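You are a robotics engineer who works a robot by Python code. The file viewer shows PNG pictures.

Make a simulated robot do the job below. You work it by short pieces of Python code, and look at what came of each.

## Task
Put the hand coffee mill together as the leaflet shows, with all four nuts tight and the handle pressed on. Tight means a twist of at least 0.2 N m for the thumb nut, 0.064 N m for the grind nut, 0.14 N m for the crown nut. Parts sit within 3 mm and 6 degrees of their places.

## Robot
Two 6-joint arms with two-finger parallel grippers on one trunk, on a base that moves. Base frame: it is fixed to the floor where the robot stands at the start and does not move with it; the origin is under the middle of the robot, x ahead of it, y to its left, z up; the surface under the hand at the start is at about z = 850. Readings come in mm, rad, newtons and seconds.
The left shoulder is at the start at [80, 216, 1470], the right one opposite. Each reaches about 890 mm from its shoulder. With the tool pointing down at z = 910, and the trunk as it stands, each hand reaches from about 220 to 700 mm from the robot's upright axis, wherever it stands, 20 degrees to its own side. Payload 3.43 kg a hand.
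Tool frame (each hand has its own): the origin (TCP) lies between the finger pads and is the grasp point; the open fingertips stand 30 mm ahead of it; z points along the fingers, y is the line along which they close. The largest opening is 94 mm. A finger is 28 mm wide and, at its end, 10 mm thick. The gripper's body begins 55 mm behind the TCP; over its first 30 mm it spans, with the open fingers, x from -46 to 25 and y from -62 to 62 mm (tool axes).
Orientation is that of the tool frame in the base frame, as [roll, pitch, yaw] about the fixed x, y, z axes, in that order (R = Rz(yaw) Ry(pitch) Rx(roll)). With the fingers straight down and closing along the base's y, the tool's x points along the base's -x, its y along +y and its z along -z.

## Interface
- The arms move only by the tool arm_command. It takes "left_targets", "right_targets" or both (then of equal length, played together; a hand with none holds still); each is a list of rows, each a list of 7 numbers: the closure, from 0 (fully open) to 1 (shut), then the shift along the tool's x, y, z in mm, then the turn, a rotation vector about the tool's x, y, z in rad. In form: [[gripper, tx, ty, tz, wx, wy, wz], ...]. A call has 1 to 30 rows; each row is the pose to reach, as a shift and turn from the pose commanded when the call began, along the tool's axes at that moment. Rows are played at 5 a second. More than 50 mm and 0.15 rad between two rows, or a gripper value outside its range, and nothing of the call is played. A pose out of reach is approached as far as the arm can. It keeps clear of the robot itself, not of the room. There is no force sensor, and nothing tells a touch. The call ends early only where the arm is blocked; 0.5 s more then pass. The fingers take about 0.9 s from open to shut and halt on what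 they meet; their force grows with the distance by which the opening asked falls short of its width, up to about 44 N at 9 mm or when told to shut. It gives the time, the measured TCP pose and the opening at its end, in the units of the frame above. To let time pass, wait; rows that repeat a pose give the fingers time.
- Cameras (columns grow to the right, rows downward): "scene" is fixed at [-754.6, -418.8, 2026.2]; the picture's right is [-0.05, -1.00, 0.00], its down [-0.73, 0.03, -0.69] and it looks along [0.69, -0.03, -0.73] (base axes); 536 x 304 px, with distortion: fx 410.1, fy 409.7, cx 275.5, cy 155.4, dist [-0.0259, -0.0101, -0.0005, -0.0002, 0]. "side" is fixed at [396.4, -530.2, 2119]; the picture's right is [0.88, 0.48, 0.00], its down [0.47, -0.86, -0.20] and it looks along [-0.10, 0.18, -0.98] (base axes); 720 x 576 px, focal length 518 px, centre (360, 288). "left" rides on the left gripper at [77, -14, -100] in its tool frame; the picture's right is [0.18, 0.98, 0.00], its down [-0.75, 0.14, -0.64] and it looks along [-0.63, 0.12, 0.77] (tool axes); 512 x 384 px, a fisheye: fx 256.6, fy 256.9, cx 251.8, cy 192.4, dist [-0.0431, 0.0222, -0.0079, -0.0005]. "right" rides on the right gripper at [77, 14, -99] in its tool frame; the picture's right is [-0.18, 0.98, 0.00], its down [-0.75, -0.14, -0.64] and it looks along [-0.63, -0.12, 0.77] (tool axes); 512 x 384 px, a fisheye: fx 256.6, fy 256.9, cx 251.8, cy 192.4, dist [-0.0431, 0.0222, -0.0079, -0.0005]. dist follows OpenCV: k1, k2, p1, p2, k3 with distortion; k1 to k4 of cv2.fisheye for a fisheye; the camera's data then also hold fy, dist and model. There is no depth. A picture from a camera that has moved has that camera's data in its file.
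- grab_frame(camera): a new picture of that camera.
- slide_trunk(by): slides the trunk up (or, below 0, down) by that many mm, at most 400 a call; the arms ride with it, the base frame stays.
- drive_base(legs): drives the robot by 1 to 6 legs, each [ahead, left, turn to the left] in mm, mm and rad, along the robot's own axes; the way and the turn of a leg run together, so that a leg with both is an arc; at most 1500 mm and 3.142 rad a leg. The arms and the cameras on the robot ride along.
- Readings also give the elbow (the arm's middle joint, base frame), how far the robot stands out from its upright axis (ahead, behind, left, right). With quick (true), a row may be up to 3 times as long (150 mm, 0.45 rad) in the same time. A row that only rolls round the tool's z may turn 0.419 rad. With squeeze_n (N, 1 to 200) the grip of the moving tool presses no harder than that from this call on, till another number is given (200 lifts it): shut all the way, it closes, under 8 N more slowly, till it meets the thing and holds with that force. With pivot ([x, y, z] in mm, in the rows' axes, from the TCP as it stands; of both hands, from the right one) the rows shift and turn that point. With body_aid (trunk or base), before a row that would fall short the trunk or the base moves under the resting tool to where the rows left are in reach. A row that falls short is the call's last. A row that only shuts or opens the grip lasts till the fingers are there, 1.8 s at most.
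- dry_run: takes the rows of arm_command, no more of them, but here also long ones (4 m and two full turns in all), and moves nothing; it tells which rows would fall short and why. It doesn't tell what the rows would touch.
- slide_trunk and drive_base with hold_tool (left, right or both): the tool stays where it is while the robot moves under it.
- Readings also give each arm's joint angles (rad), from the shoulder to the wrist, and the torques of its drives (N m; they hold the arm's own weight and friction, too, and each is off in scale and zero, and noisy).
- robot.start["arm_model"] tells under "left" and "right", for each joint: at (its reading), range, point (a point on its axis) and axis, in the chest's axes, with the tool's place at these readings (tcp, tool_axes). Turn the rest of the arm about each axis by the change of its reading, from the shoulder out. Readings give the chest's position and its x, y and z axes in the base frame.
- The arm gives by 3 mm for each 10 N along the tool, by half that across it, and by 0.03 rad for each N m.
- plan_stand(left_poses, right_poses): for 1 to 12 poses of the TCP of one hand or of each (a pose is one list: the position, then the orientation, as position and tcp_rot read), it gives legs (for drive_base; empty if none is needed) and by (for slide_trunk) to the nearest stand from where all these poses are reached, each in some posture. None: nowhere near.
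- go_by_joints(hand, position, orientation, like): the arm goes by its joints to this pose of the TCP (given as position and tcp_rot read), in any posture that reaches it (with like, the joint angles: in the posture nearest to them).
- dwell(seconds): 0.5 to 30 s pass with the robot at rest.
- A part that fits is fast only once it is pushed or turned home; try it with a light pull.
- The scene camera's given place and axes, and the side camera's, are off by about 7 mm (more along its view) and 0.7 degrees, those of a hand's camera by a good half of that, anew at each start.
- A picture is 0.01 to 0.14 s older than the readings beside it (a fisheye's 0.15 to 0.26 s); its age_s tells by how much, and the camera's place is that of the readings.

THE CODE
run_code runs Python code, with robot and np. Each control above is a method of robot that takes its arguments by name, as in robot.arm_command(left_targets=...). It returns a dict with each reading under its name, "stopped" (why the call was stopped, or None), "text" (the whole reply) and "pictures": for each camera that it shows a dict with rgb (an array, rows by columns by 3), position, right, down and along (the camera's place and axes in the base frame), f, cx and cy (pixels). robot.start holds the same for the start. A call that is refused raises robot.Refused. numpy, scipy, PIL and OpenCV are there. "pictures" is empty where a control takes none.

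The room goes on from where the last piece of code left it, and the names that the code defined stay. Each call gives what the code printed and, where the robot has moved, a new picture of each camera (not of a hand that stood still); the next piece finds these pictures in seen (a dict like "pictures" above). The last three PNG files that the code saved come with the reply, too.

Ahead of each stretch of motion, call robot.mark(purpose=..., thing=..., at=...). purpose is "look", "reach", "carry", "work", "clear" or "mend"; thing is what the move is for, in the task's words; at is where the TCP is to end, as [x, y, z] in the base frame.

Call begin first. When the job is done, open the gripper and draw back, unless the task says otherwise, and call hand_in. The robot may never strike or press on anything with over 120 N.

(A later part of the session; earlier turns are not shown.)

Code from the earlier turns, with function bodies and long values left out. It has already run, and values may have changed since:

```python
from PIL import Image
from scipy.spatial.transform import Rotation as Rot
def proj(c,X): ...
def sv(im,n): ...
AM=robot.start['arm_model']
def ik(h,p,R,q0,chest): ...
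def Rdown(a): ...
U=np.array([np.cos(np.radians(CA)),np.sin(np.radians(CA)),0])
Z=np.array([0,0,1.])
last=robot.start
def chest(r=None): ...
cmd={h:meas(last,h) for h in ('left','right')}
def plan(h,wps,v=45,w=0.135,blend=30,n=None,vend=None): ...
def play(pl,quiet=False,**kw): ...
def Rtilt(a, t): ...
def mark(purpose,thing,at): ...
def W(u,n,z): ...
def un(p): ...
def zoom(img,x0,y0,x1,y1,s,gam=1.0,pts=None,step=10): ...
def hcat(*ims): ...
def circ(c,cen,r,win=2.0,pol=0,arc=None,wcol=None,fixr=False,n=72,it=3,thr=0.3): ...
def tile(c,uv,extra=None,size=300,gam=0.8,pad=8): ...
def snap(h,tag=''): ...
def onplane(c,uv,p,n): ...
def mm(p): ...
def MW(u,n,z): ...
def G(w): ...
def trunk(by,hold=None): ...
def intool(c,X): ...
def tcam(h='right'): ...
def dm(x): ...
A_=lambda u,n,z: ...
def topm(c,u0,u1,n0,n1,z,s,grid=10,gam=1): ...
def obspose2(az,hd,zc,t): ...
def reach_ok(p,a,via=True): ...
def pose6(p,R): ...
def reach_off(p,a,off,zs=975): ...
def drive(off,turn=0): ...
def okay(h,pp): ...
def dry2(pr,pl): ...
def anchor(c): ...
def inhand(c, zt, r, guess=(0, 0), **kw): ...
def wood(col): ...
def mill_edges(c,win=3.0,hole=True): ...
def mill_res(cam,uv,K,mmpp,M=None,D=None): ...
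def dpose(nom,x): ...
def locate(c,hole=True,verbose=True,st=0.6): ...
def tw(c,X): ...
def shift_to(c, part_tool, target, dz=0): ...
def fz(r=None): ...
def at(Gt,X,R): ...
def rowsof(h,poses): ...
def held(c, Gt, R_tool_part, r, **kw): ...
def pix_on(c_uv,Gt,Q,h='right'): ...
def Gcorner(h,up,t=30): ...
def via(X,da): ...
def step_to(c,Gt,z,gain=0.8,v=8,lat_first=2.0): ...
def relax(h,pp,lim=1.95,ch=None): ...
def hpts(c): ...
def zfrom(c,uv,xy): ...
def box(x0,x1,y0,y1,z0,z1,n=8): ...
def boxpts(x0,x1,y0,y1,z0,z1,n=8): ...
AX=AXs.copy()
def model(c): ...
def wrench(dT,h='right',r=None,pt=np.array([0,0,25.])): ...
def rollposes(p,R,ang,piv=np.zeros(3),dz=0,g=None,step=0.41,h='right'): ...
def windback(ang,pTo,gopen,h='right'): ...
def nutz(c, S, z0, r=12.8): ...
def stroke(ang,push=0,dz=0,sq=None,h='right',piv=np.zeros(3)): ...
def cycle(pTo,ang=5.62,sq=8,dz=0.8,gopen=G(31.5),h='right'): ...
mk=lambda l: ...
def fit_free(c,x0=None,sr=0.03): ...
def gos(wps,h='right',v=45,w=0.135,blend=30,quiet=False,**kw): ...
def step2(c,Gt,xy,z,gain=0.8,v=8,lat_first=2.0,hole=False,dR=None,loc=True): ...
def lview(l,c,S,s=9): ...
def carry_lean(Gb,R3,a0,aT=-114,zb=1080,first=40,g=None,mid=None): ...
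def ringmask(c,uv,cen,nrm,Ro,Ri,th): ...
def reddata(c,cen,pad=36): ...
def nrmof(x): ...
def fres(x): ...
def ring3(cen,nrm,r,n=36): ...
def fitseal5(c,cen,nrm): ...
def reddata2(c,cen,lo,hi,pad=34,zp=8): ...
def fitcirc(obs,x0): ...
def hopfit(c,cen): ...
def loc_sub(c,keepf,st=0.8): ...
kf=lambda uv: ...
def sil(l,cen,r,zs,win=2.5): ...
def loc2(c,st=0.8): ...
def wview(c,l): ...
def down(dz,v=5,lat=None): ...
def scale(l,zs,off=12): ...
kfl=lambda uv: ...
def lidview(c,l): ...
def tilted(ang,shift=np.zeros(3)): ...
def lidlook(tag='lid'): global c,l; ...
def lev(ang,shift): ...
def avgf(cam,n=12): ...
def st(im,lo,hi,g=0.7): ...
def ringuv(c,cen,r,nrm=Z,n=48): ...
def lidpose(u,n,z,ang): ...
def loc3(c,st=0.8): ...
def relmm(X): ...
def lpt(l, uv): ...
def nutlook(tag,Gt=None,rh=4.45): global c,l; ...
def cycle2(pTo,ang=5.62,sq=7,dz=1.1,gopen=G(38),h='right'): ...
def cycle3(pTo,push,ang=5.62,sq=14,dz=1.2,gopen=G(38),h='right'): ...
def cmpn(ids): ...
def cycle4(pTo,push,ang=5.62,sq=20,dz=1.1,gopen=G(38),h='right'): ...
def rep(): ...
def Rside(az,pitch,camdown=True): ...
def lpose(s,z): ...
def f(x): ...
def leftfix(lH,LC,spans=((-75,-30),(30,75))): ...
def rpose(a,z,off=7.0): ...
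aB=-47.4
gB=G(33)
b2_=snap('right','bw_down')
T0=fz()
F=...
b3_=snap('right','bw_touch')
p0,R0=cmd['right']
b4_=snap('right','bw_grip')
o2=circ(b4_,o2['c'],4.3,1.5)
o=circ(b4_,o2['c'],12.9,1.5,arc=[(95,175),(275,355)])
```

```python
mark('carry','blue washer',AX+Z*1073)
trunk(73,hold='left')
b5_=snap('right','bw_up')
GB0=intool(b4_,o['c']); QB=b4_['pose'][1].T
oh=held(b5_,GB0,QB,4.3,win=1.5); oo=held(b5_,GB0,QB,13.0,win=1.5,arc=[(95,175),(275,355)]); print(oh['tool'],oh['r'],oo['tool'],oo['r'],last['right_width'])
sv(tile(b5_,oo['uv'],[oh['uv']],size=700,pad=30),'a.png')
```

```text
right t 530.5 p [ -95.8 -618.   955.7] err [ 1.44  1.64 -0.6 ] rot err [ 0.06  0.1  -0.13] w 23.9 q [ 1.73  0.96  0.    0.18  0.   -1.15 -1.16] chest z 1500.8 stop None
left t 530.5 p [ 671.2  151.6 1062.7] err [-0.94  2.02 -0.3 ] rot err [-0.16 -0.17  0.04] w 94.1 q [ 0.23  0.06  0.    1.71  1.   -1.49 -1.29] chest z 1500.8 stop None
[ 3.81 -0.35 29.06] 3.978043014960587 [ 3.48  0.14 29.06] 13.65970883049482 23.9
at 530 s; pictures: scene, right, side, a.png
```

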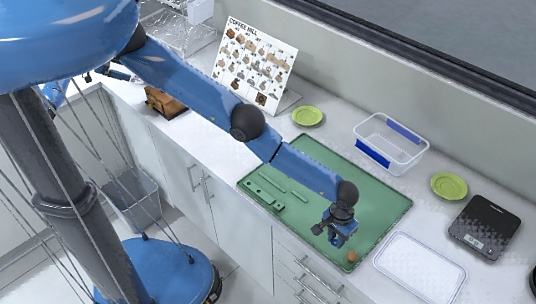

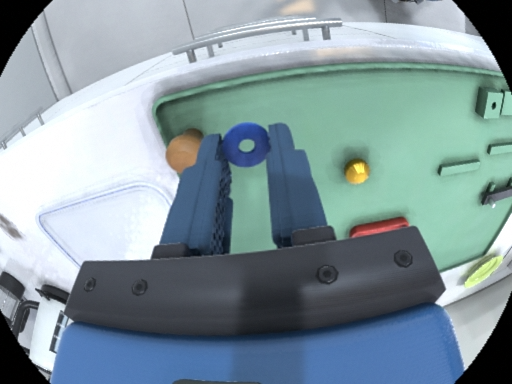

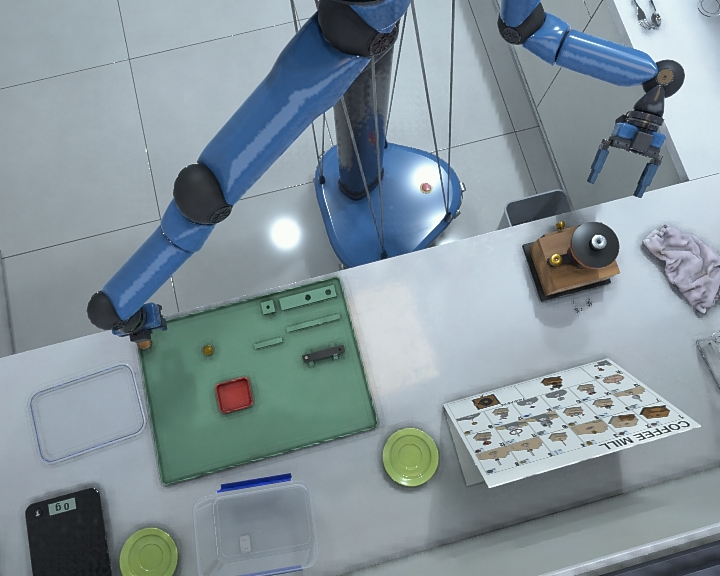

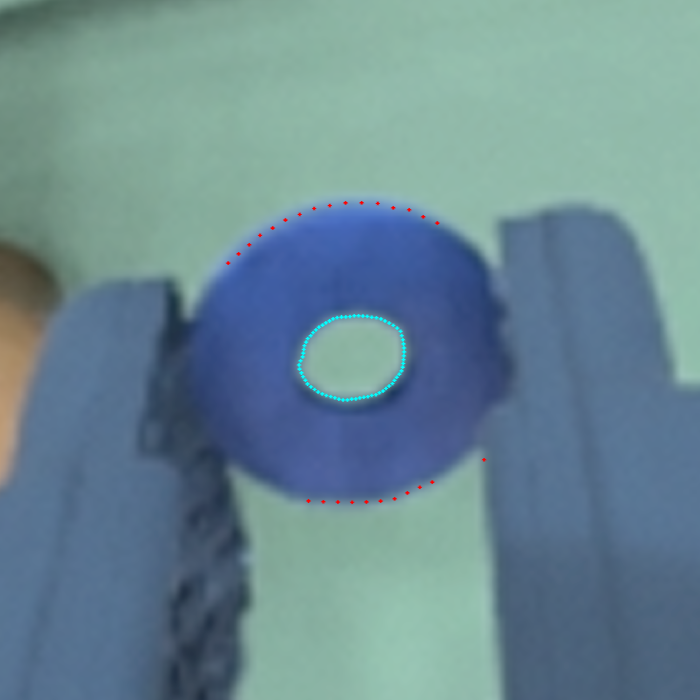

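```python
GBw=np.array([3.7,-0.35,29.2]); aT=-78; RM=Rdown(aT); f=lambda s: aB+(aT-aB)*s
SX=AX*[1,1,0]+np.array([-1.2,0.9,0])
pOver=at(GBw,SX+Z*1077,RM)+np.array([1.2,0,0])
wps=[(W(-380,440,985),Rdown(f(0.05))),(W(-120,545,1005),Rdown(f(0.3))),(W(180,580,1045),Rdown(f(0.6))),(MW(-170,80,1100),Rdown(f(0.9))),(pOver+MW(-50,26,3)-MW(0,0,0),RM),(pOver,RM)]
pp=plan('right',wps,v=45,w=0.135,blend=22); pp,env=relax('right',pp); print(len(pp),env)
for p,R,g in pp[-6:]: print(mm(p+R@GBw).round())
if okay('right',pp):
    play({'right':pp+[pp[-1]]})
    c=snap('right','bw_over'); l=snap('left','bw_over')
    sv(hcat(zoom(c['rgb'],195,75,305,185,6.5,0.8),zoom(l['rgb'],200,115,280,195,9,0.8,step=5)),'a.png')
```

```text
25 [29. 29. 29. 29. 29. 29. 29. 29. 29. 29. 29. 29. 29. 29. 29. 29. 29. 29. 29. 29. 29. 29. 29. 29. 29.]
[-170.   89. 1070.]
[-127.   74. 1076.]
[ -85.   55. 1079.]
[ -44.   37. 1082.]
[  -6.   17. 1081.]
[  12.    8. 1080.]
Traceback (most recent call last):
  File "code262", line 8, in <module>
    play({'right':pp+[pp[-1]]})
    ~~~~^^^^^^^^^^^^^^^^^^^^^^^
  File "code6", line 46, in play
    r=robot.arm_command(**args,**kw); note(r)
Refused: row 1 steps farther than a row can; nothing moved
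at 530 s; pictures: scene, side
```

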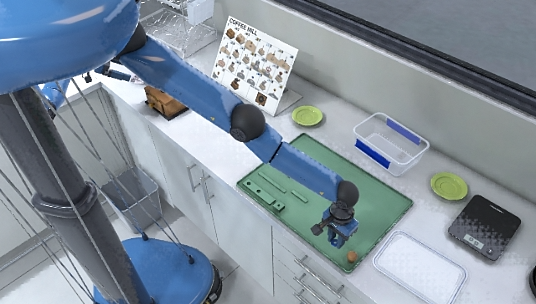

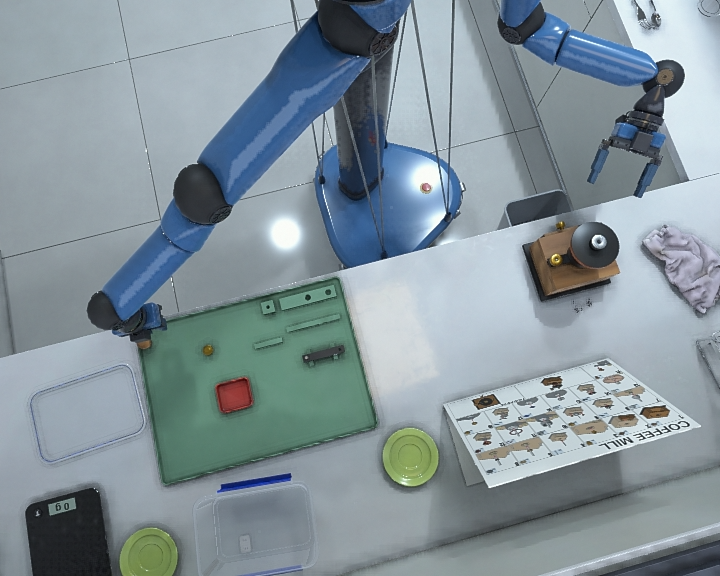

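```python
def relax(h,pp,lim=1.95,ch=None):
    ch=ch or chest(); q=np.array(last[h+'_joint angles']); sh=ch[0]+ch[1]@np.array(AM[h]['point'][1]); need=[]; axs=[]
    for p,R,g in pp:
        r_=(p-sh)*[1,1,0]; r_/=np.linalg.norm(r_); ax=np.cross(r_,Z); axs.append(ax)
        q=q.copy()
        if q[3]<0.6: q[1]-=(0.6-q[3])/2; q[3]=0.6
        q0_,e0=ik(h,p,R,q,ch)
        if abs(q0_[5])<=lim: need.append(0); q=q0_; continue
        for ang in range(1,30,1):
            q2,e=ik(h,p,Rot.from_rotvec(ax*np.radians(ang)).as_matrix()@R,q,ch)
            if e<0.5 and abs(q2[5])<=lim: break
        need.append(ang); q=q2
    need=np.array(need,float); n=len(need); assert need.max()<29,need
    env=np.array([max(need[j]-1.2*abs(i-j) for j in range(n)) for i in range(n)]).clip(0)
    env=np.minimum(env,np.maximum(need,2.5*np.arange(n)[::-1]))
    return [(p,Rot.from_rotvec(ax*np.radians(a)).as_matrix()@R,g) for (p,R,g),ax,a in zip(pp,axs,env)],env
pp=plan('right',wps,v=45,w=0.135,blend=22); pp,env=relax('right',pp); print(len(pp),env)
for p,R,g in pp[-6:]: print(mm(p+R@GBw).round())
if okay('right',pp):
    play({'right':pp+[pp[-1]]})
    c=snap('right','bw_over'); l=snap('left','bw_over')
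    sv(hcat(zoom(c['rgb'],195,75,305,185,6.5,0.8),zoom(l['rgb'],200,115,280,195,9,0.8,step=5)),'a.png')
```

```text
25 [0.  0.  0.  0.  0.  0.  0.  0.  0.  0.  0.  0.  0.  1.2 2.4 3.6 4.8 6.  7.  8.  8.  7.  5.  2.5 0. ]
[-176.   81. 1067.]
[-134.   66. 1073.]
[ -93.   48. 1077.]
[ -52.   29. 1079.]
[ -16.   10. 1078.]
[   1.   -0. 1077.]
right t 536.4 p [ 701.7    0.9 1106.2] err [2.4  1.69 0.  ] rot err [-0.22  0.22  0.04] w 23.9 q [-0.41  0.65  0.    1.28 -0.   -1.93  1.5 ] chest z 1500.9 stop None
at 536 s; pictures: scene, right, side, a.png
```

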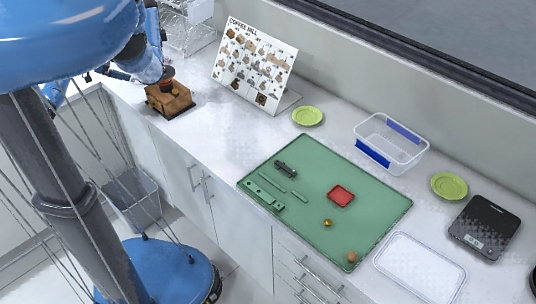

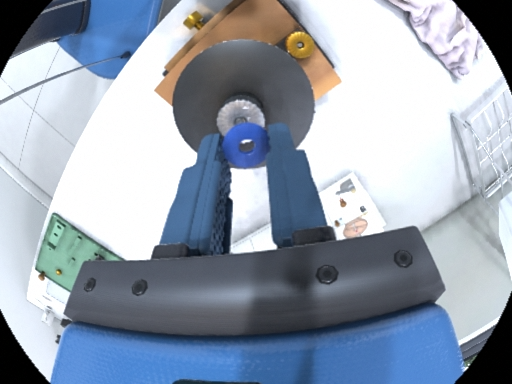

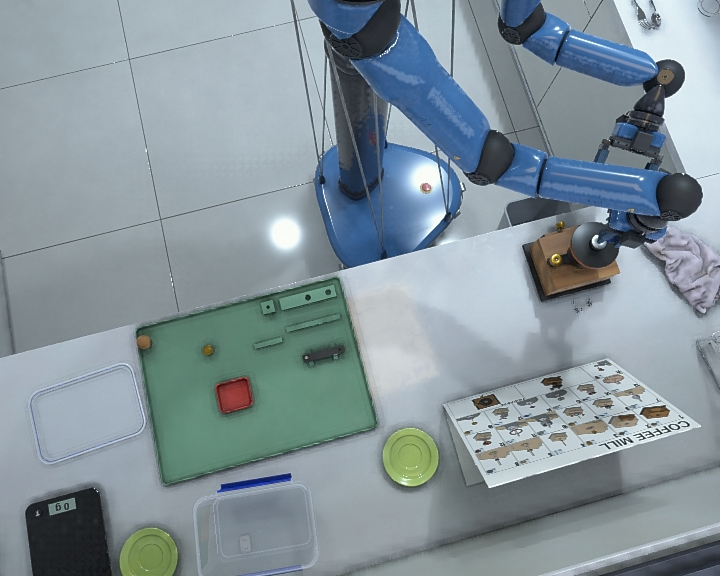

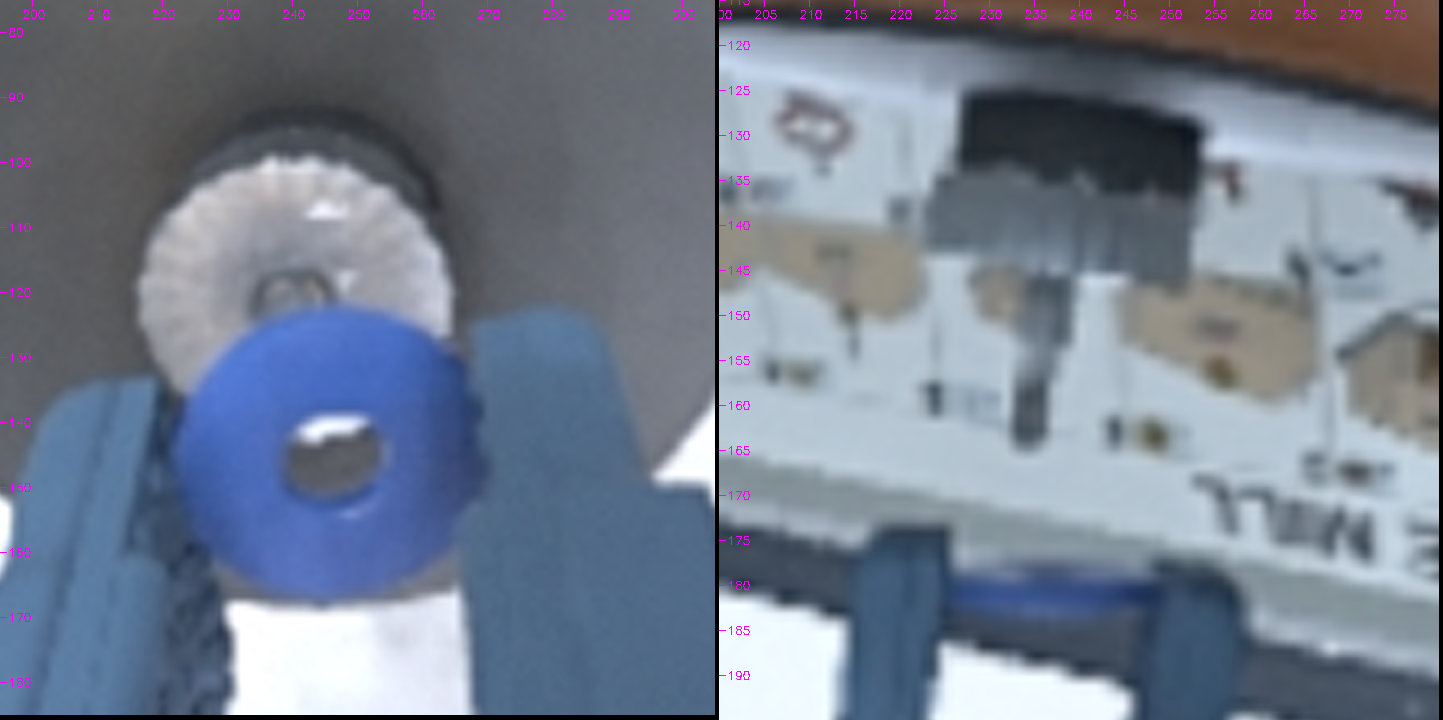

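```python
c=loc3(c)
def lpt(l,uv,P0=None):
    P0=AX if P0 is None else P0
    v=(AX-l['position'])*[1,1,0]; v/=np.linalg.norm(v); s=np.cross(Z,v)
    X=onplane(l,np.array(uv,float),P0,v); return np.round([(X-AX)@s,X[2]],2)
v_=(AX-l['position'])*[1,1,0]; v_/=np.linalg.norm(v_); sL_=np.cross(Z,v_); print('view',v_,'side',sL_,l['position'])
for nm,uv in (('tip',(234.2,164.7)),('nutTL',(222.7,142.8)),('nutTR',(252,147)),('sq top',(235.5,153.5)),('washer',(236.3,180.3))): print(nm,lpt(l,uv))
az=np.degrees(np.arctan2(*(c['position']-AX)[1::-1]))
on=circ(c,SX+Z*1041,15.85,2.5,arc=[(az-110,az+100)],fixr=True); print('nut',(on['c']-AX).round(2),on['rms'])
oh=held(c,GBw,QB,4.0,win=1.5); print('hole',oh['tool'])
t_=tcam(); 
for zt in (29.2,27.5,26):
    Gq=t_['position']+(oh['tool']-t_['position'])*(zt-t_['position'][2])/(oh['tool'][2]-t_['position'][2]); X=tw(c,Gq); print(zt,Gq.round(2),(X-AX).round(2),'rel nut',(X-on['c'])[:2].round(2))
sv(hcat(zoom(c['rgb'],195,75,305,185,6.5,0.8,pts=[on['uv'],oh['uv']]),zoom(st(avgf('left',5),20,220,0.9),210,150,265,192,16,1,step=5)),'a.png')
```

```text
dp [-1.06 -1.54 -1.15] [39  9  8 38] mad 0.33
view [ 0.23 -0.97 -0.  ] side [ 0.97  0.23 -0.  ] [ 635.17  270.41 1045.63]
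tip [  -1.27 1064.16]
nutTL [ -16.96 1042.53]
nutTR [  14.81 1042.49]
sq top [  -1.65 1052.01]
washer [   3.41 1080.57]
nut [  -3.34   -0.94 1041.  ] 0.17181632191412716
hole [ 2.97 -0.79 29.2 ]
29.2 [ 2.97 -0.79 29.2 ] [   1.05    0.73 1075.83] rel nut [4.39 1.67]
27.5 [ 3.93 -0.58 27.5 ] [   1.07    1.72 1077.52] rel nut [4.41 2.66]
26 [ 4.78 -0.39 26.  ] [   1.08    2.59 1079.02] rel nut [4.43 3.53]
at 536 s; pictures: a.png
```

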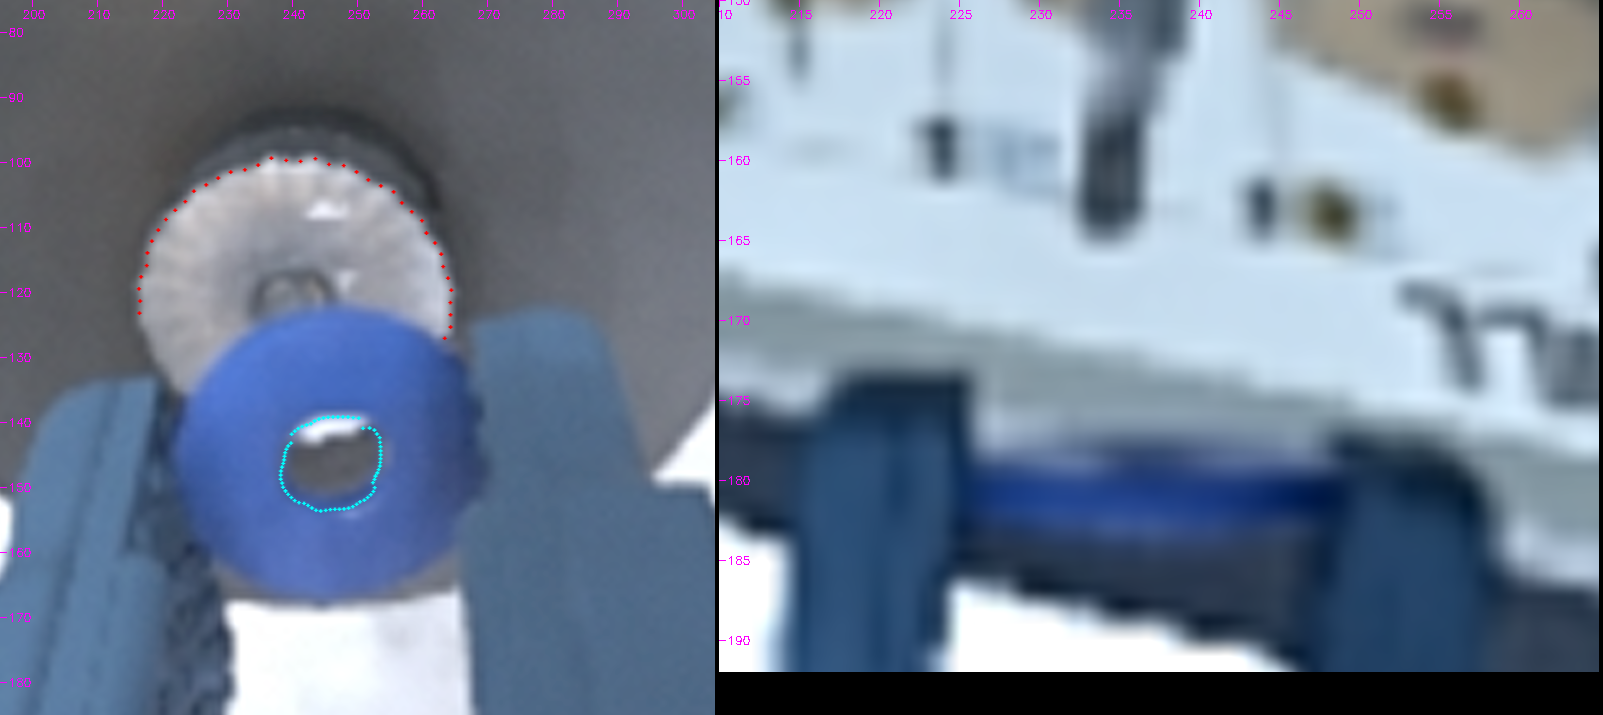

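```python
GBw=np.array([5.4,0.0,26.2])
p0,R0=cmd['right']; p1=p0-np.array([4.2,3.9,0])*0.65
gos([(p1-Z*3,),(p1-Z*10.5,)],v=6,blend=2)
def bwlook(tag):
    global c,l,on
    c=snap('right',tag); l=snap('left',tag); c=loc3(c)
    on=circ(c,SX+Z*1041,15.85,2.5,arc=[(az-80,az+80)],fixr=True); X=tw(c,GBw)
    print('nut',(on['c']-AX).round(2),round(on['rms'],2),'washer',(X-AX).round(2),'rel',(X-on['c'])[:2].round(2),'F',wrench(fz()-T0))
    sv(hcat(zoom(c['rgb'],210,95,290,175,9,0.8,pts=[on['uv']]),zoom(st(avgf('left',3),20,220,0.9),205,130,265,185,13,1,step=5)),'a.png')
T0=fz(); bwlook('bw_near')
```

```text
right t 537.5 p [ 698.6   -1.3 1096. ] err [2.03 2.03 0.3 ] rot err [-0.15  0.18  0.04] w 23.9 q [-0.41  0.63  0.    1.27 -0.   -1.91  1.5 ] chest z 1500.9 stop None
dp [-0.17 -1.06 -0.71] [32  8  7 38] mad 0.22
nut [  -2.42   -0.28 1041.  ] 0.21 washer [  -0.15    0.51 1068.83] rel [2.26 0.79] F [0. 0. 0.]
at 538 s; pictures: scene, right, side, a.png
```

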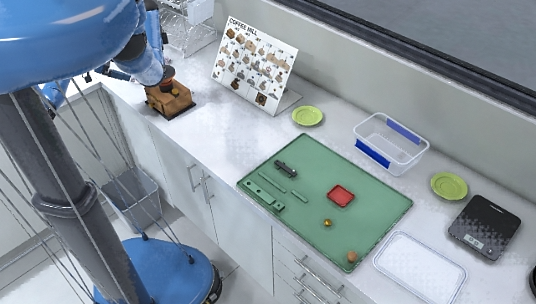

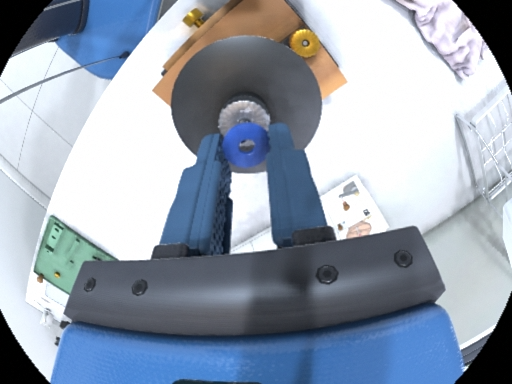

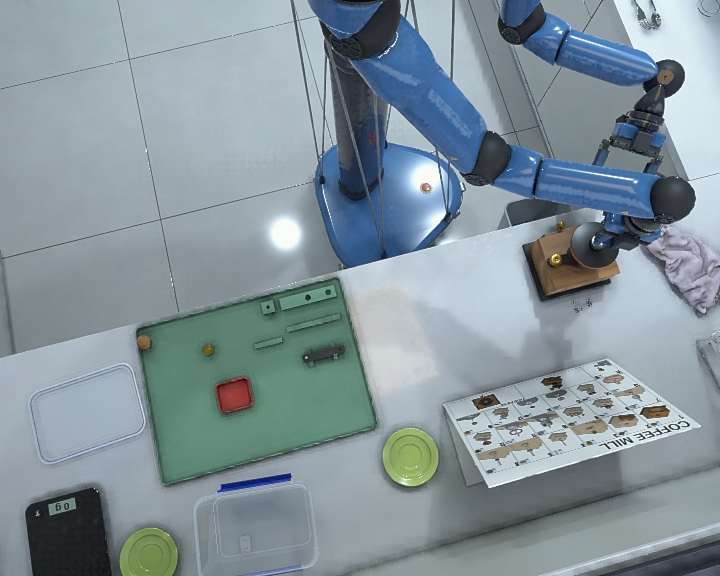

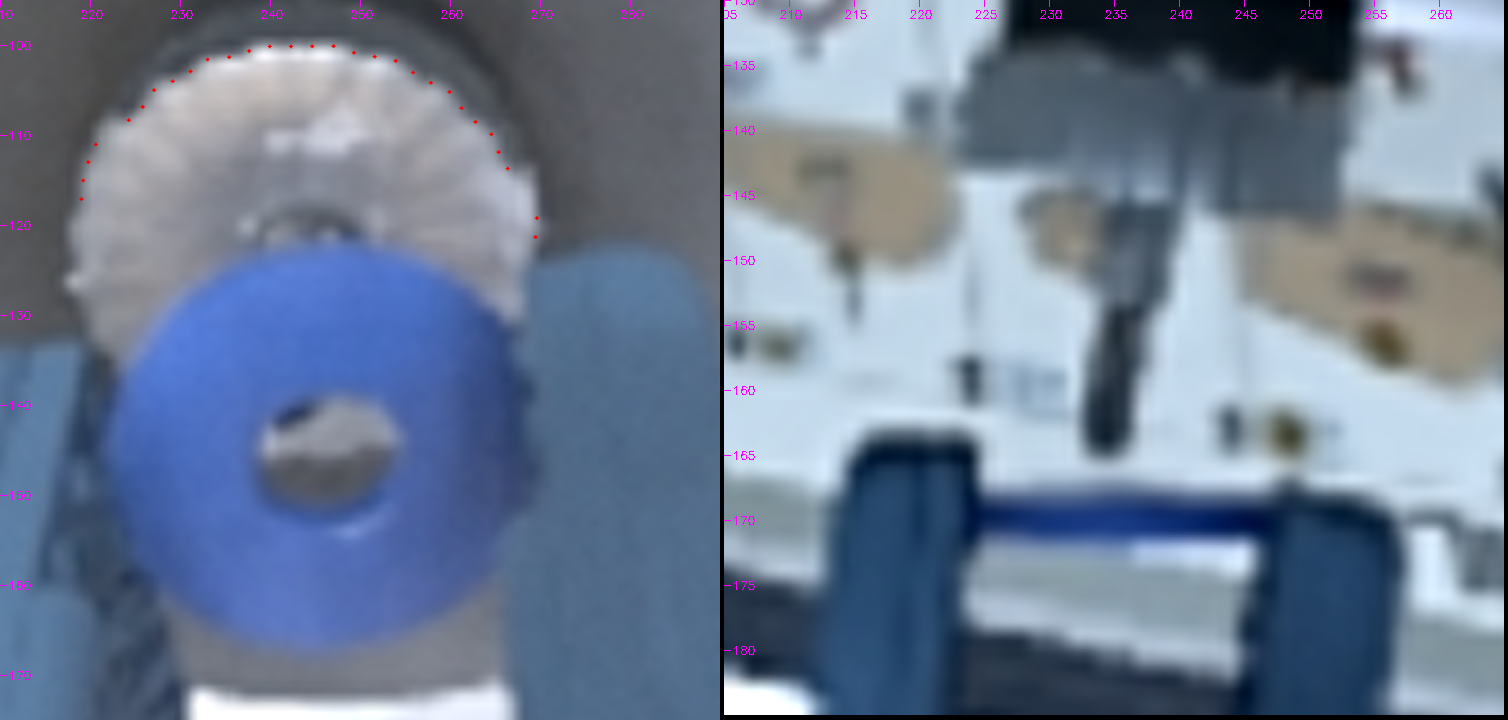

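```python
p0,R0=cmd['right']; p1=p0-np.array([2.0,0.6,0])
gos([(p1-Z*1,),(p1-Z*11,)],v=3.5,blend=1); bwlook('bw_in')
```

```text
right t 538.8 p [ 697.6   -1.9 1082.9] err [ 3.03  2.03 -1.8 ] rot err [-0.15  0.18  0.04] w 23.9 q [-0.41  0.62  0.    1.26 -0.   -1.89  1.5 ] chest z 1500.9 stop None
dp [-0.44  0.18  0.55] [29  8  6 38] mad 0.20
nut [  -2.11   -0.13 1041.  ] 0.23 washer [  -3.18    0.92 1057.64] rel [-1.08  1.05] F [-0.1 -0.2  1. ]
at 539 s; pictures: scene, right, side, a.png
```

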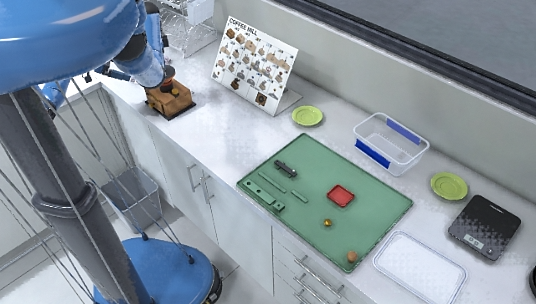

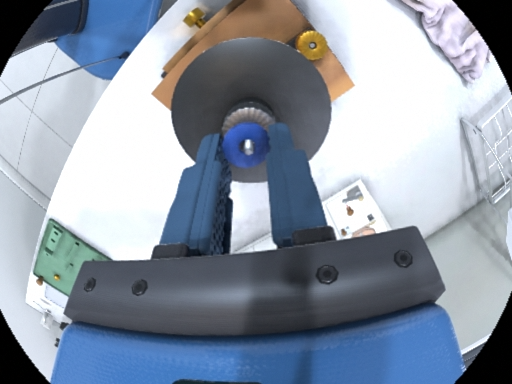

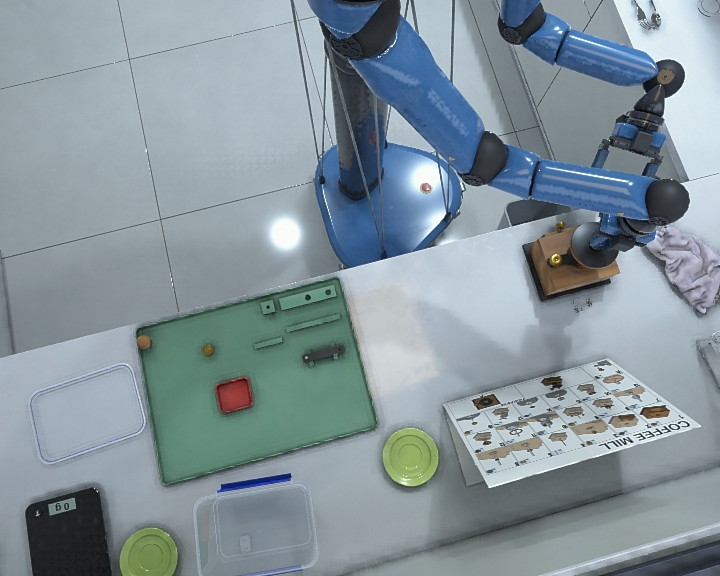

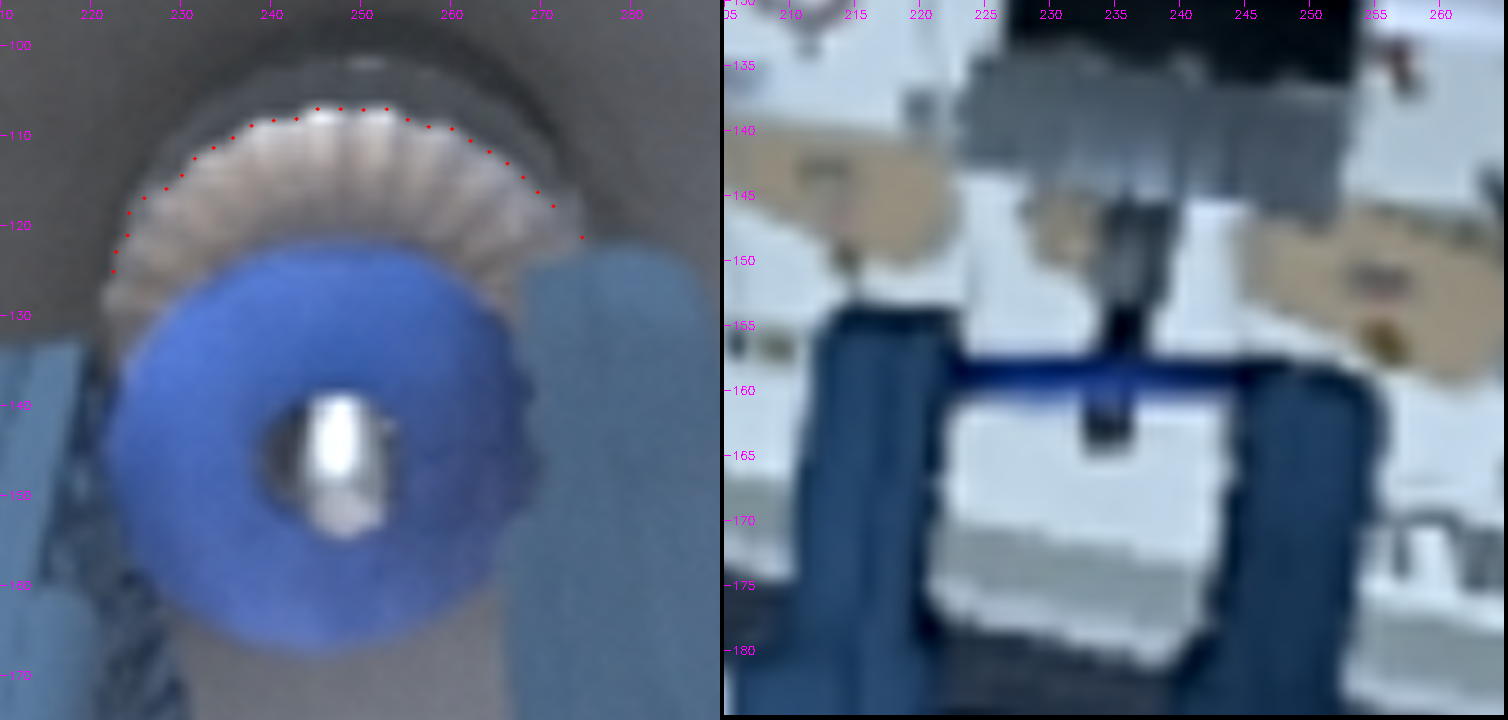

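```python
p0,R0=cmd['right']; p1=p0+np.array([1.1,-0.3,0])
gos([(p1-Z*1,),(p1-Z*7.5,)],v=2.5,blend=1); bwlook('bw_in2')
```

```text
right t 540.0 p [ 697.6   -2.3 1075.4] err [ 1.93  1.93 -1.8 ] rot err [-0.17  0.23  0.04] w 23.8 q [-0.4   0.61  0.    1.24 -0.   -1.86  1.5 ] chest z 1500.9 stop None
dp [ 0.75 -0.05  0.84] [29  7  6 37] mad 0.19
nut [  -1.7    -0.45 1041.  ] 0.16 washer [  -1.57    1.03 1050.46] rel [0.13 1.48] F [-0.2 -0.3  0.8]
at 540 s; pictures: scene, right, side, a.png
```

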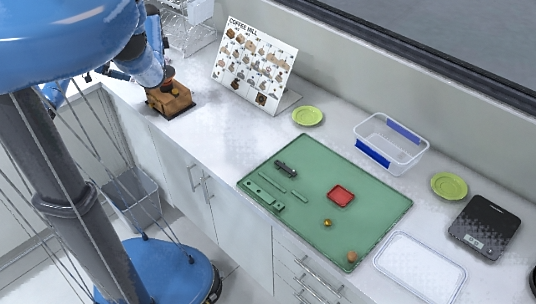

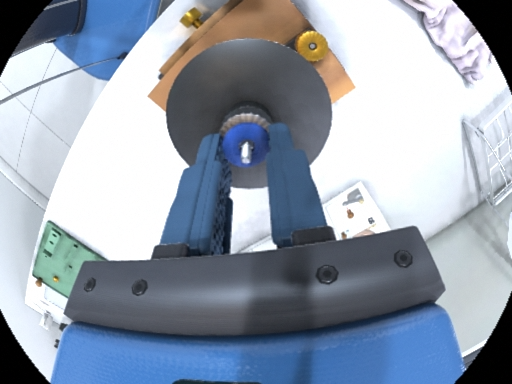

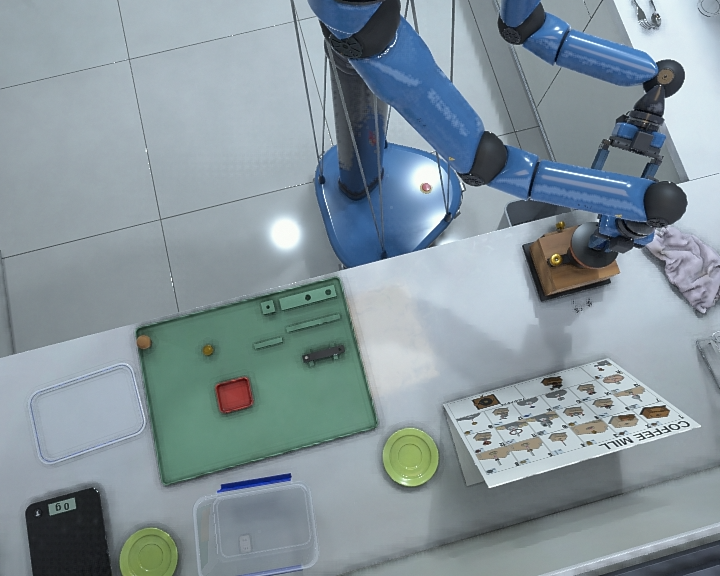

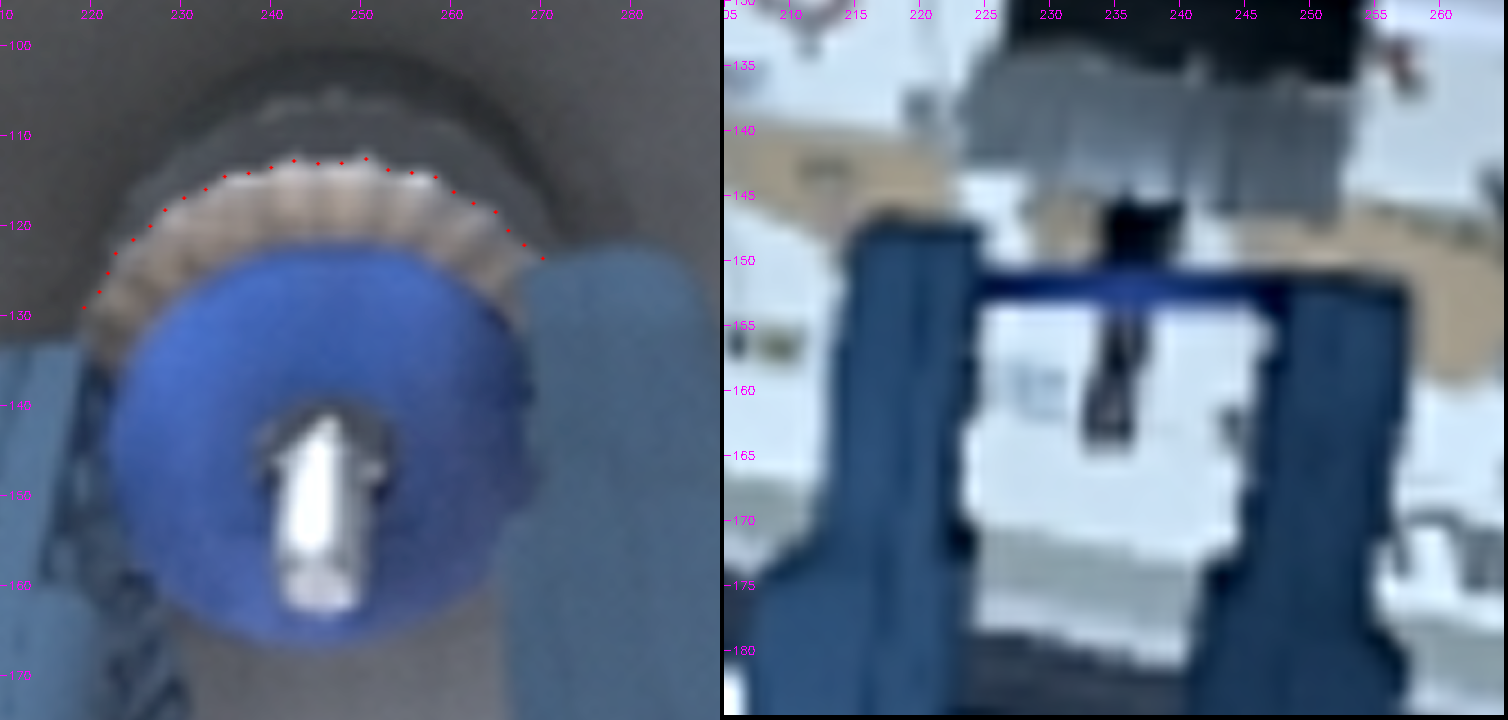

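```python
F=down(4.6,v=2.5); bwlook('bw_in3'); A1=np.array(Image.open('a.png'))
```

```text
down 4.6 F [0.2 0.8 4.8] z 1073.2 cmd 1072.6
dp [ 0.45 -0.41  0.54] [28  7  6 37] mad 0.20
nut [  -1.45   -0.18 1041.  ] 0.18 washer [  -1.9     0.93 1047.5 ] rel [-0.45  1.12] F [0.2 0.8 4.8]
at 541 s; pictures: scene, side, a.png
```

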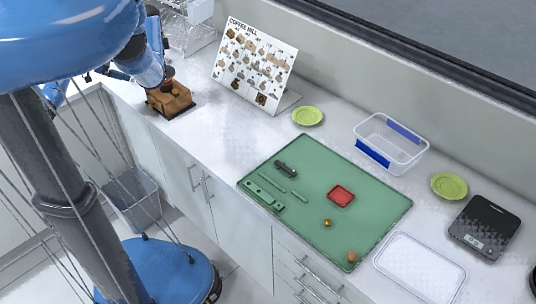

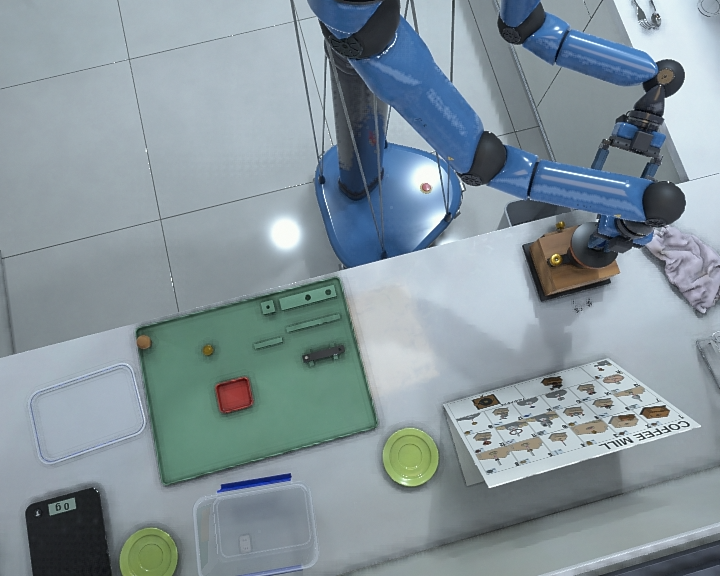

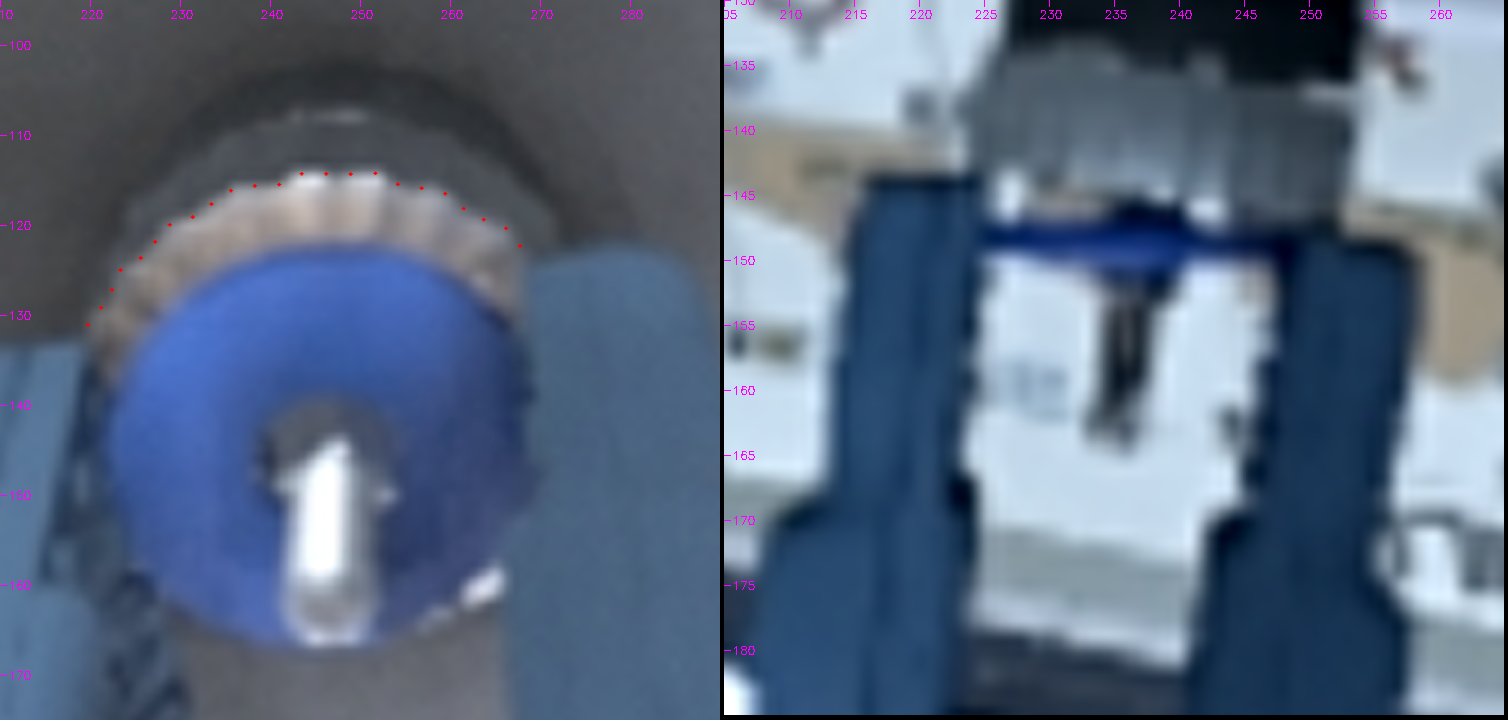

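```python
aC=-137.4; tC=-18; RC_=Rtilt(aC,tC); HC0=W(-89.3,541.7,868); GCh=Gcorner(53.7,13,18); pC0=at(GCh,HC0,RC_); gC=G(36); print(GCh,pC0,un(pC0))
p0,R0=cmd['right']
mark('clear','blue washer',p0+Z*32)
play({'right':[(p0+Z*2.5,R0,G(33))]},quiet=True)
l=snap('left','bw_rel'); c=snap('right','bw_rel')
sv(hcat(zoom(c['rgb'],210,95,290,175,9,0.8),zoom(st(avgf('left',3),20,220,0.9),205,125,265,180,13,1,step=5)),'a.png')
```

```text
[41.09  0.   34.23] [ 264.38 -492.8   887.86] [-138.96  541.7   887.86]
at 542 s; pictures: scene, right, side, a.png
```

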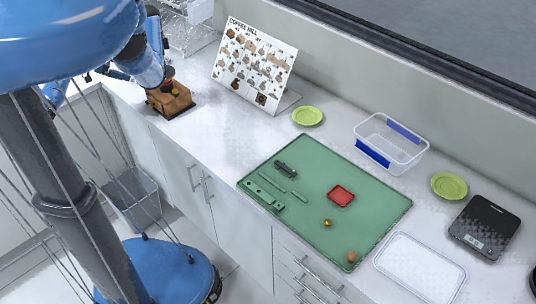

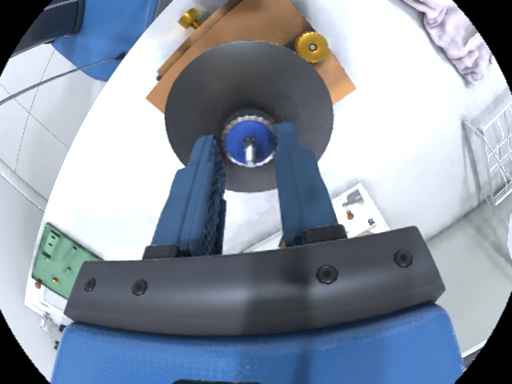

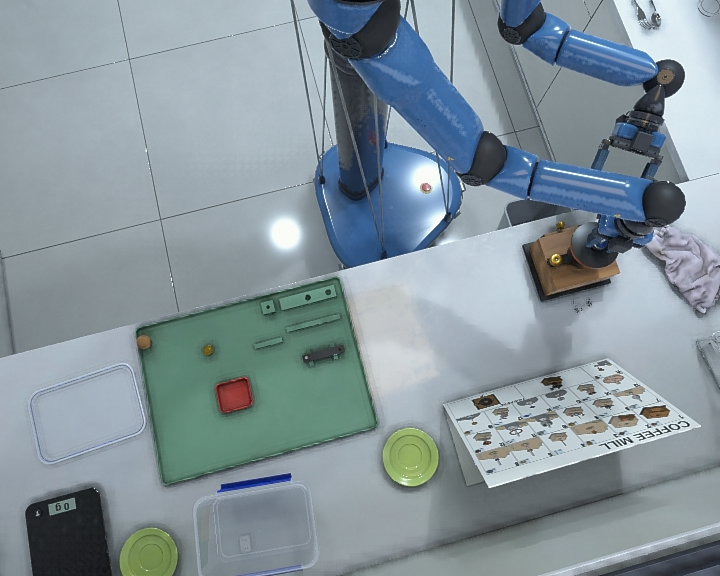

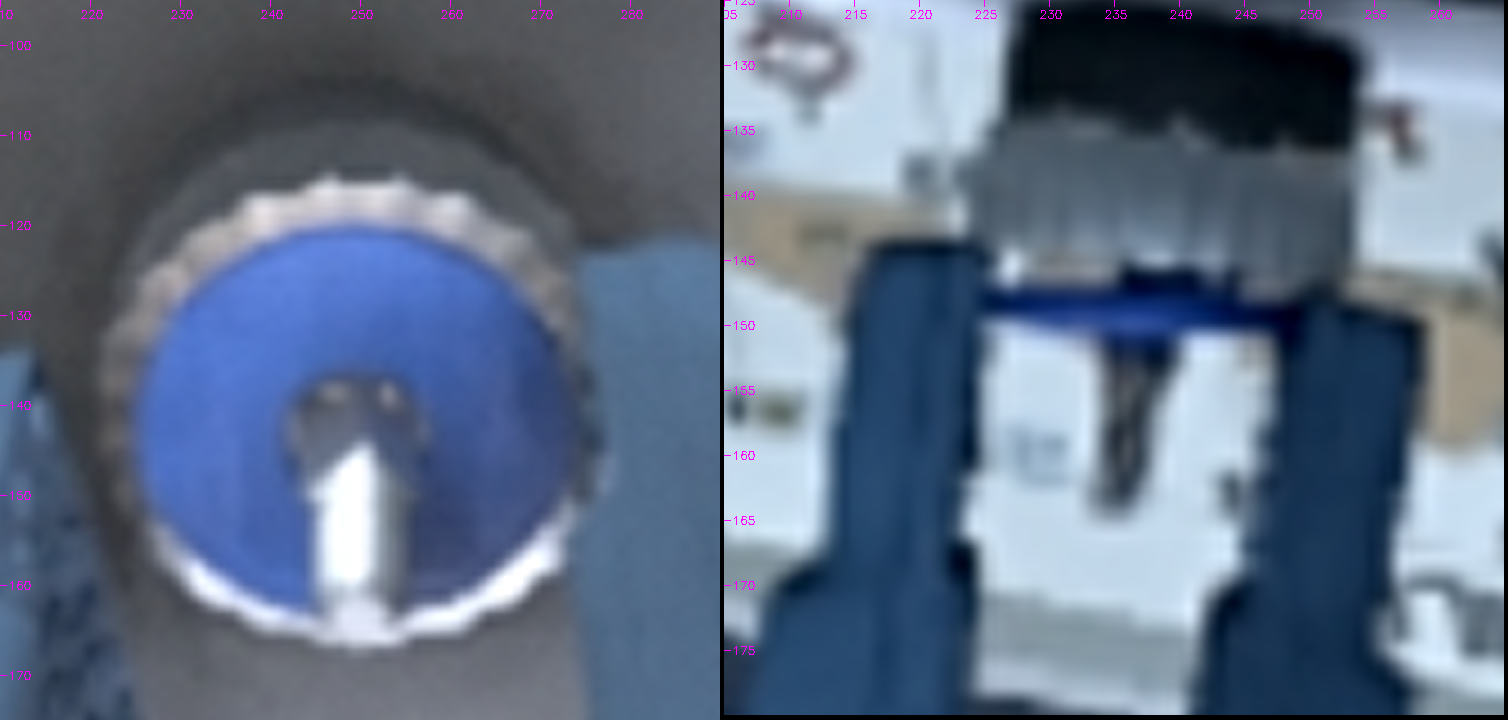

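```python
sv(hcat(zoom(st(avgf('right',3),20,240,0.9),210,95,290,175,9,1),zoom(st(avgf('left',3),20,220,0.9),205,125,265,180,13,1,step=5)),'a.png')
```

```text
at 542 s; pictures: a.png
```

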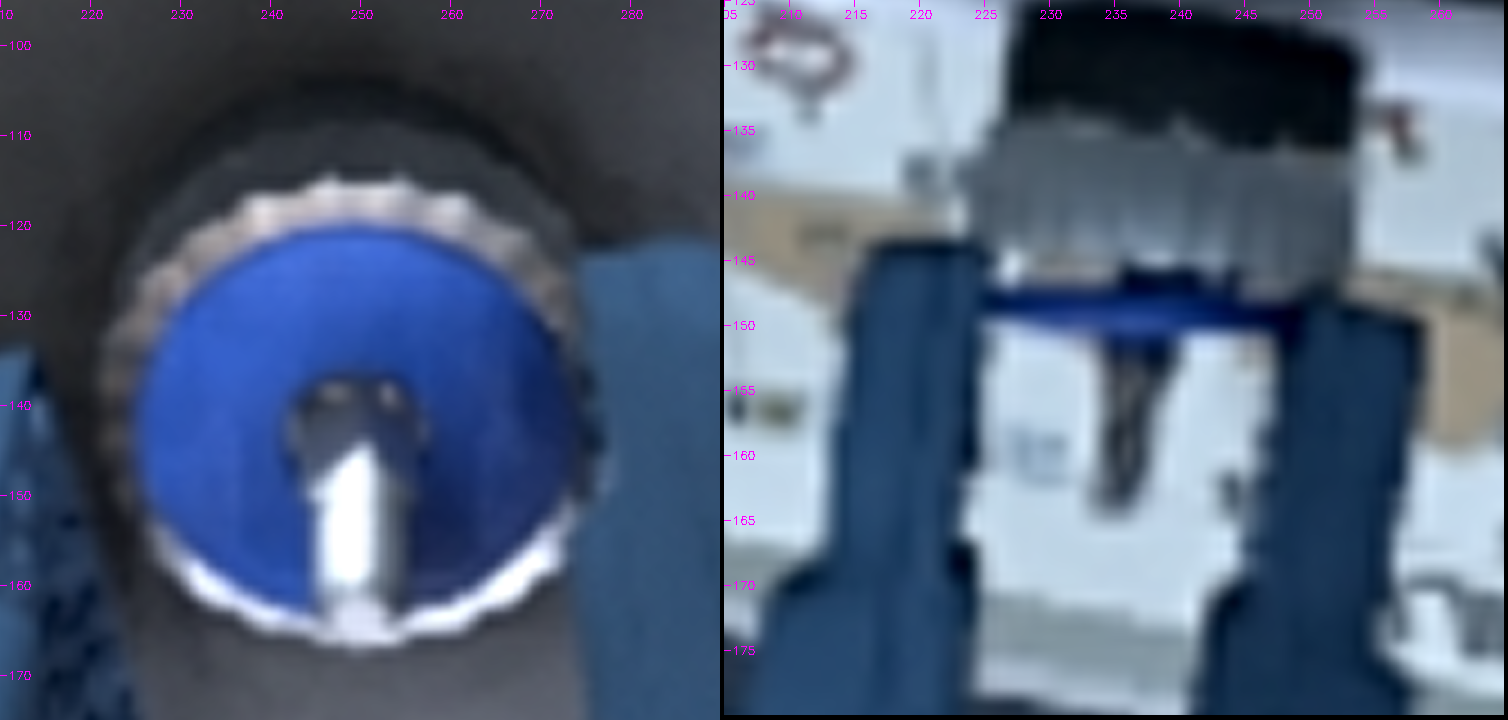

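```python
p0,R0=cmd['right']; f=lambda s: -78+(aC+78)*s
wps=[(p0+Z*27,R0,G(36)),(MW(-150,70,1100),Rtilt(f(0.25),-2),gC),(W(180,580,1045),Rtilt(f(0.6),-6)),(W(-70,550,965),Rtilt(f(0.95),-16)),(pC0+Z*42,RC_),(pC0+Z*24,RC_)]
pp=plan('right',wps,v=45,w=0.135,blend=22); pp,env=relax('right',pp); print(len(pp),env)
if okay('right',pp):
    mark('reach','crank',pC0)
    play({'right':pp+[pp[-1]]})
    k1_=snap('right','cr_hover'); l=snap('left','bw_done')
    uv=proj(k1_,HC0); print(uv)
    sv(hcat(zoom(k1_['rgb'],uv[0]-45,uv[1]-25,uv[0]+45,uv[1]+65,8,0.7,pts=[uv]),zoom(st(avgf('left',3),20,220,0.9),205,120,265,175,13,1,step=5)),'a.png')
```

```text
18 [4.4 5.6 6.8 8.  8.  7.  6.  4.8 3.6 2.4 1.2 0.  0.  0.  0.  0.  0.  0. ]
right t 545.8 p [ 265.6 -490.   911.3] err [ 1.22  2.8  -0.56] rot err [-0.18  0.32  0.11] w 35.8 q [ 1.15  0.32  0.    1.18  0.26 -1.67  0.98] chest z 1500.9 stop None
[239.16  81.  ]
at 546 s; pictures: scene, right, side, a.png
```

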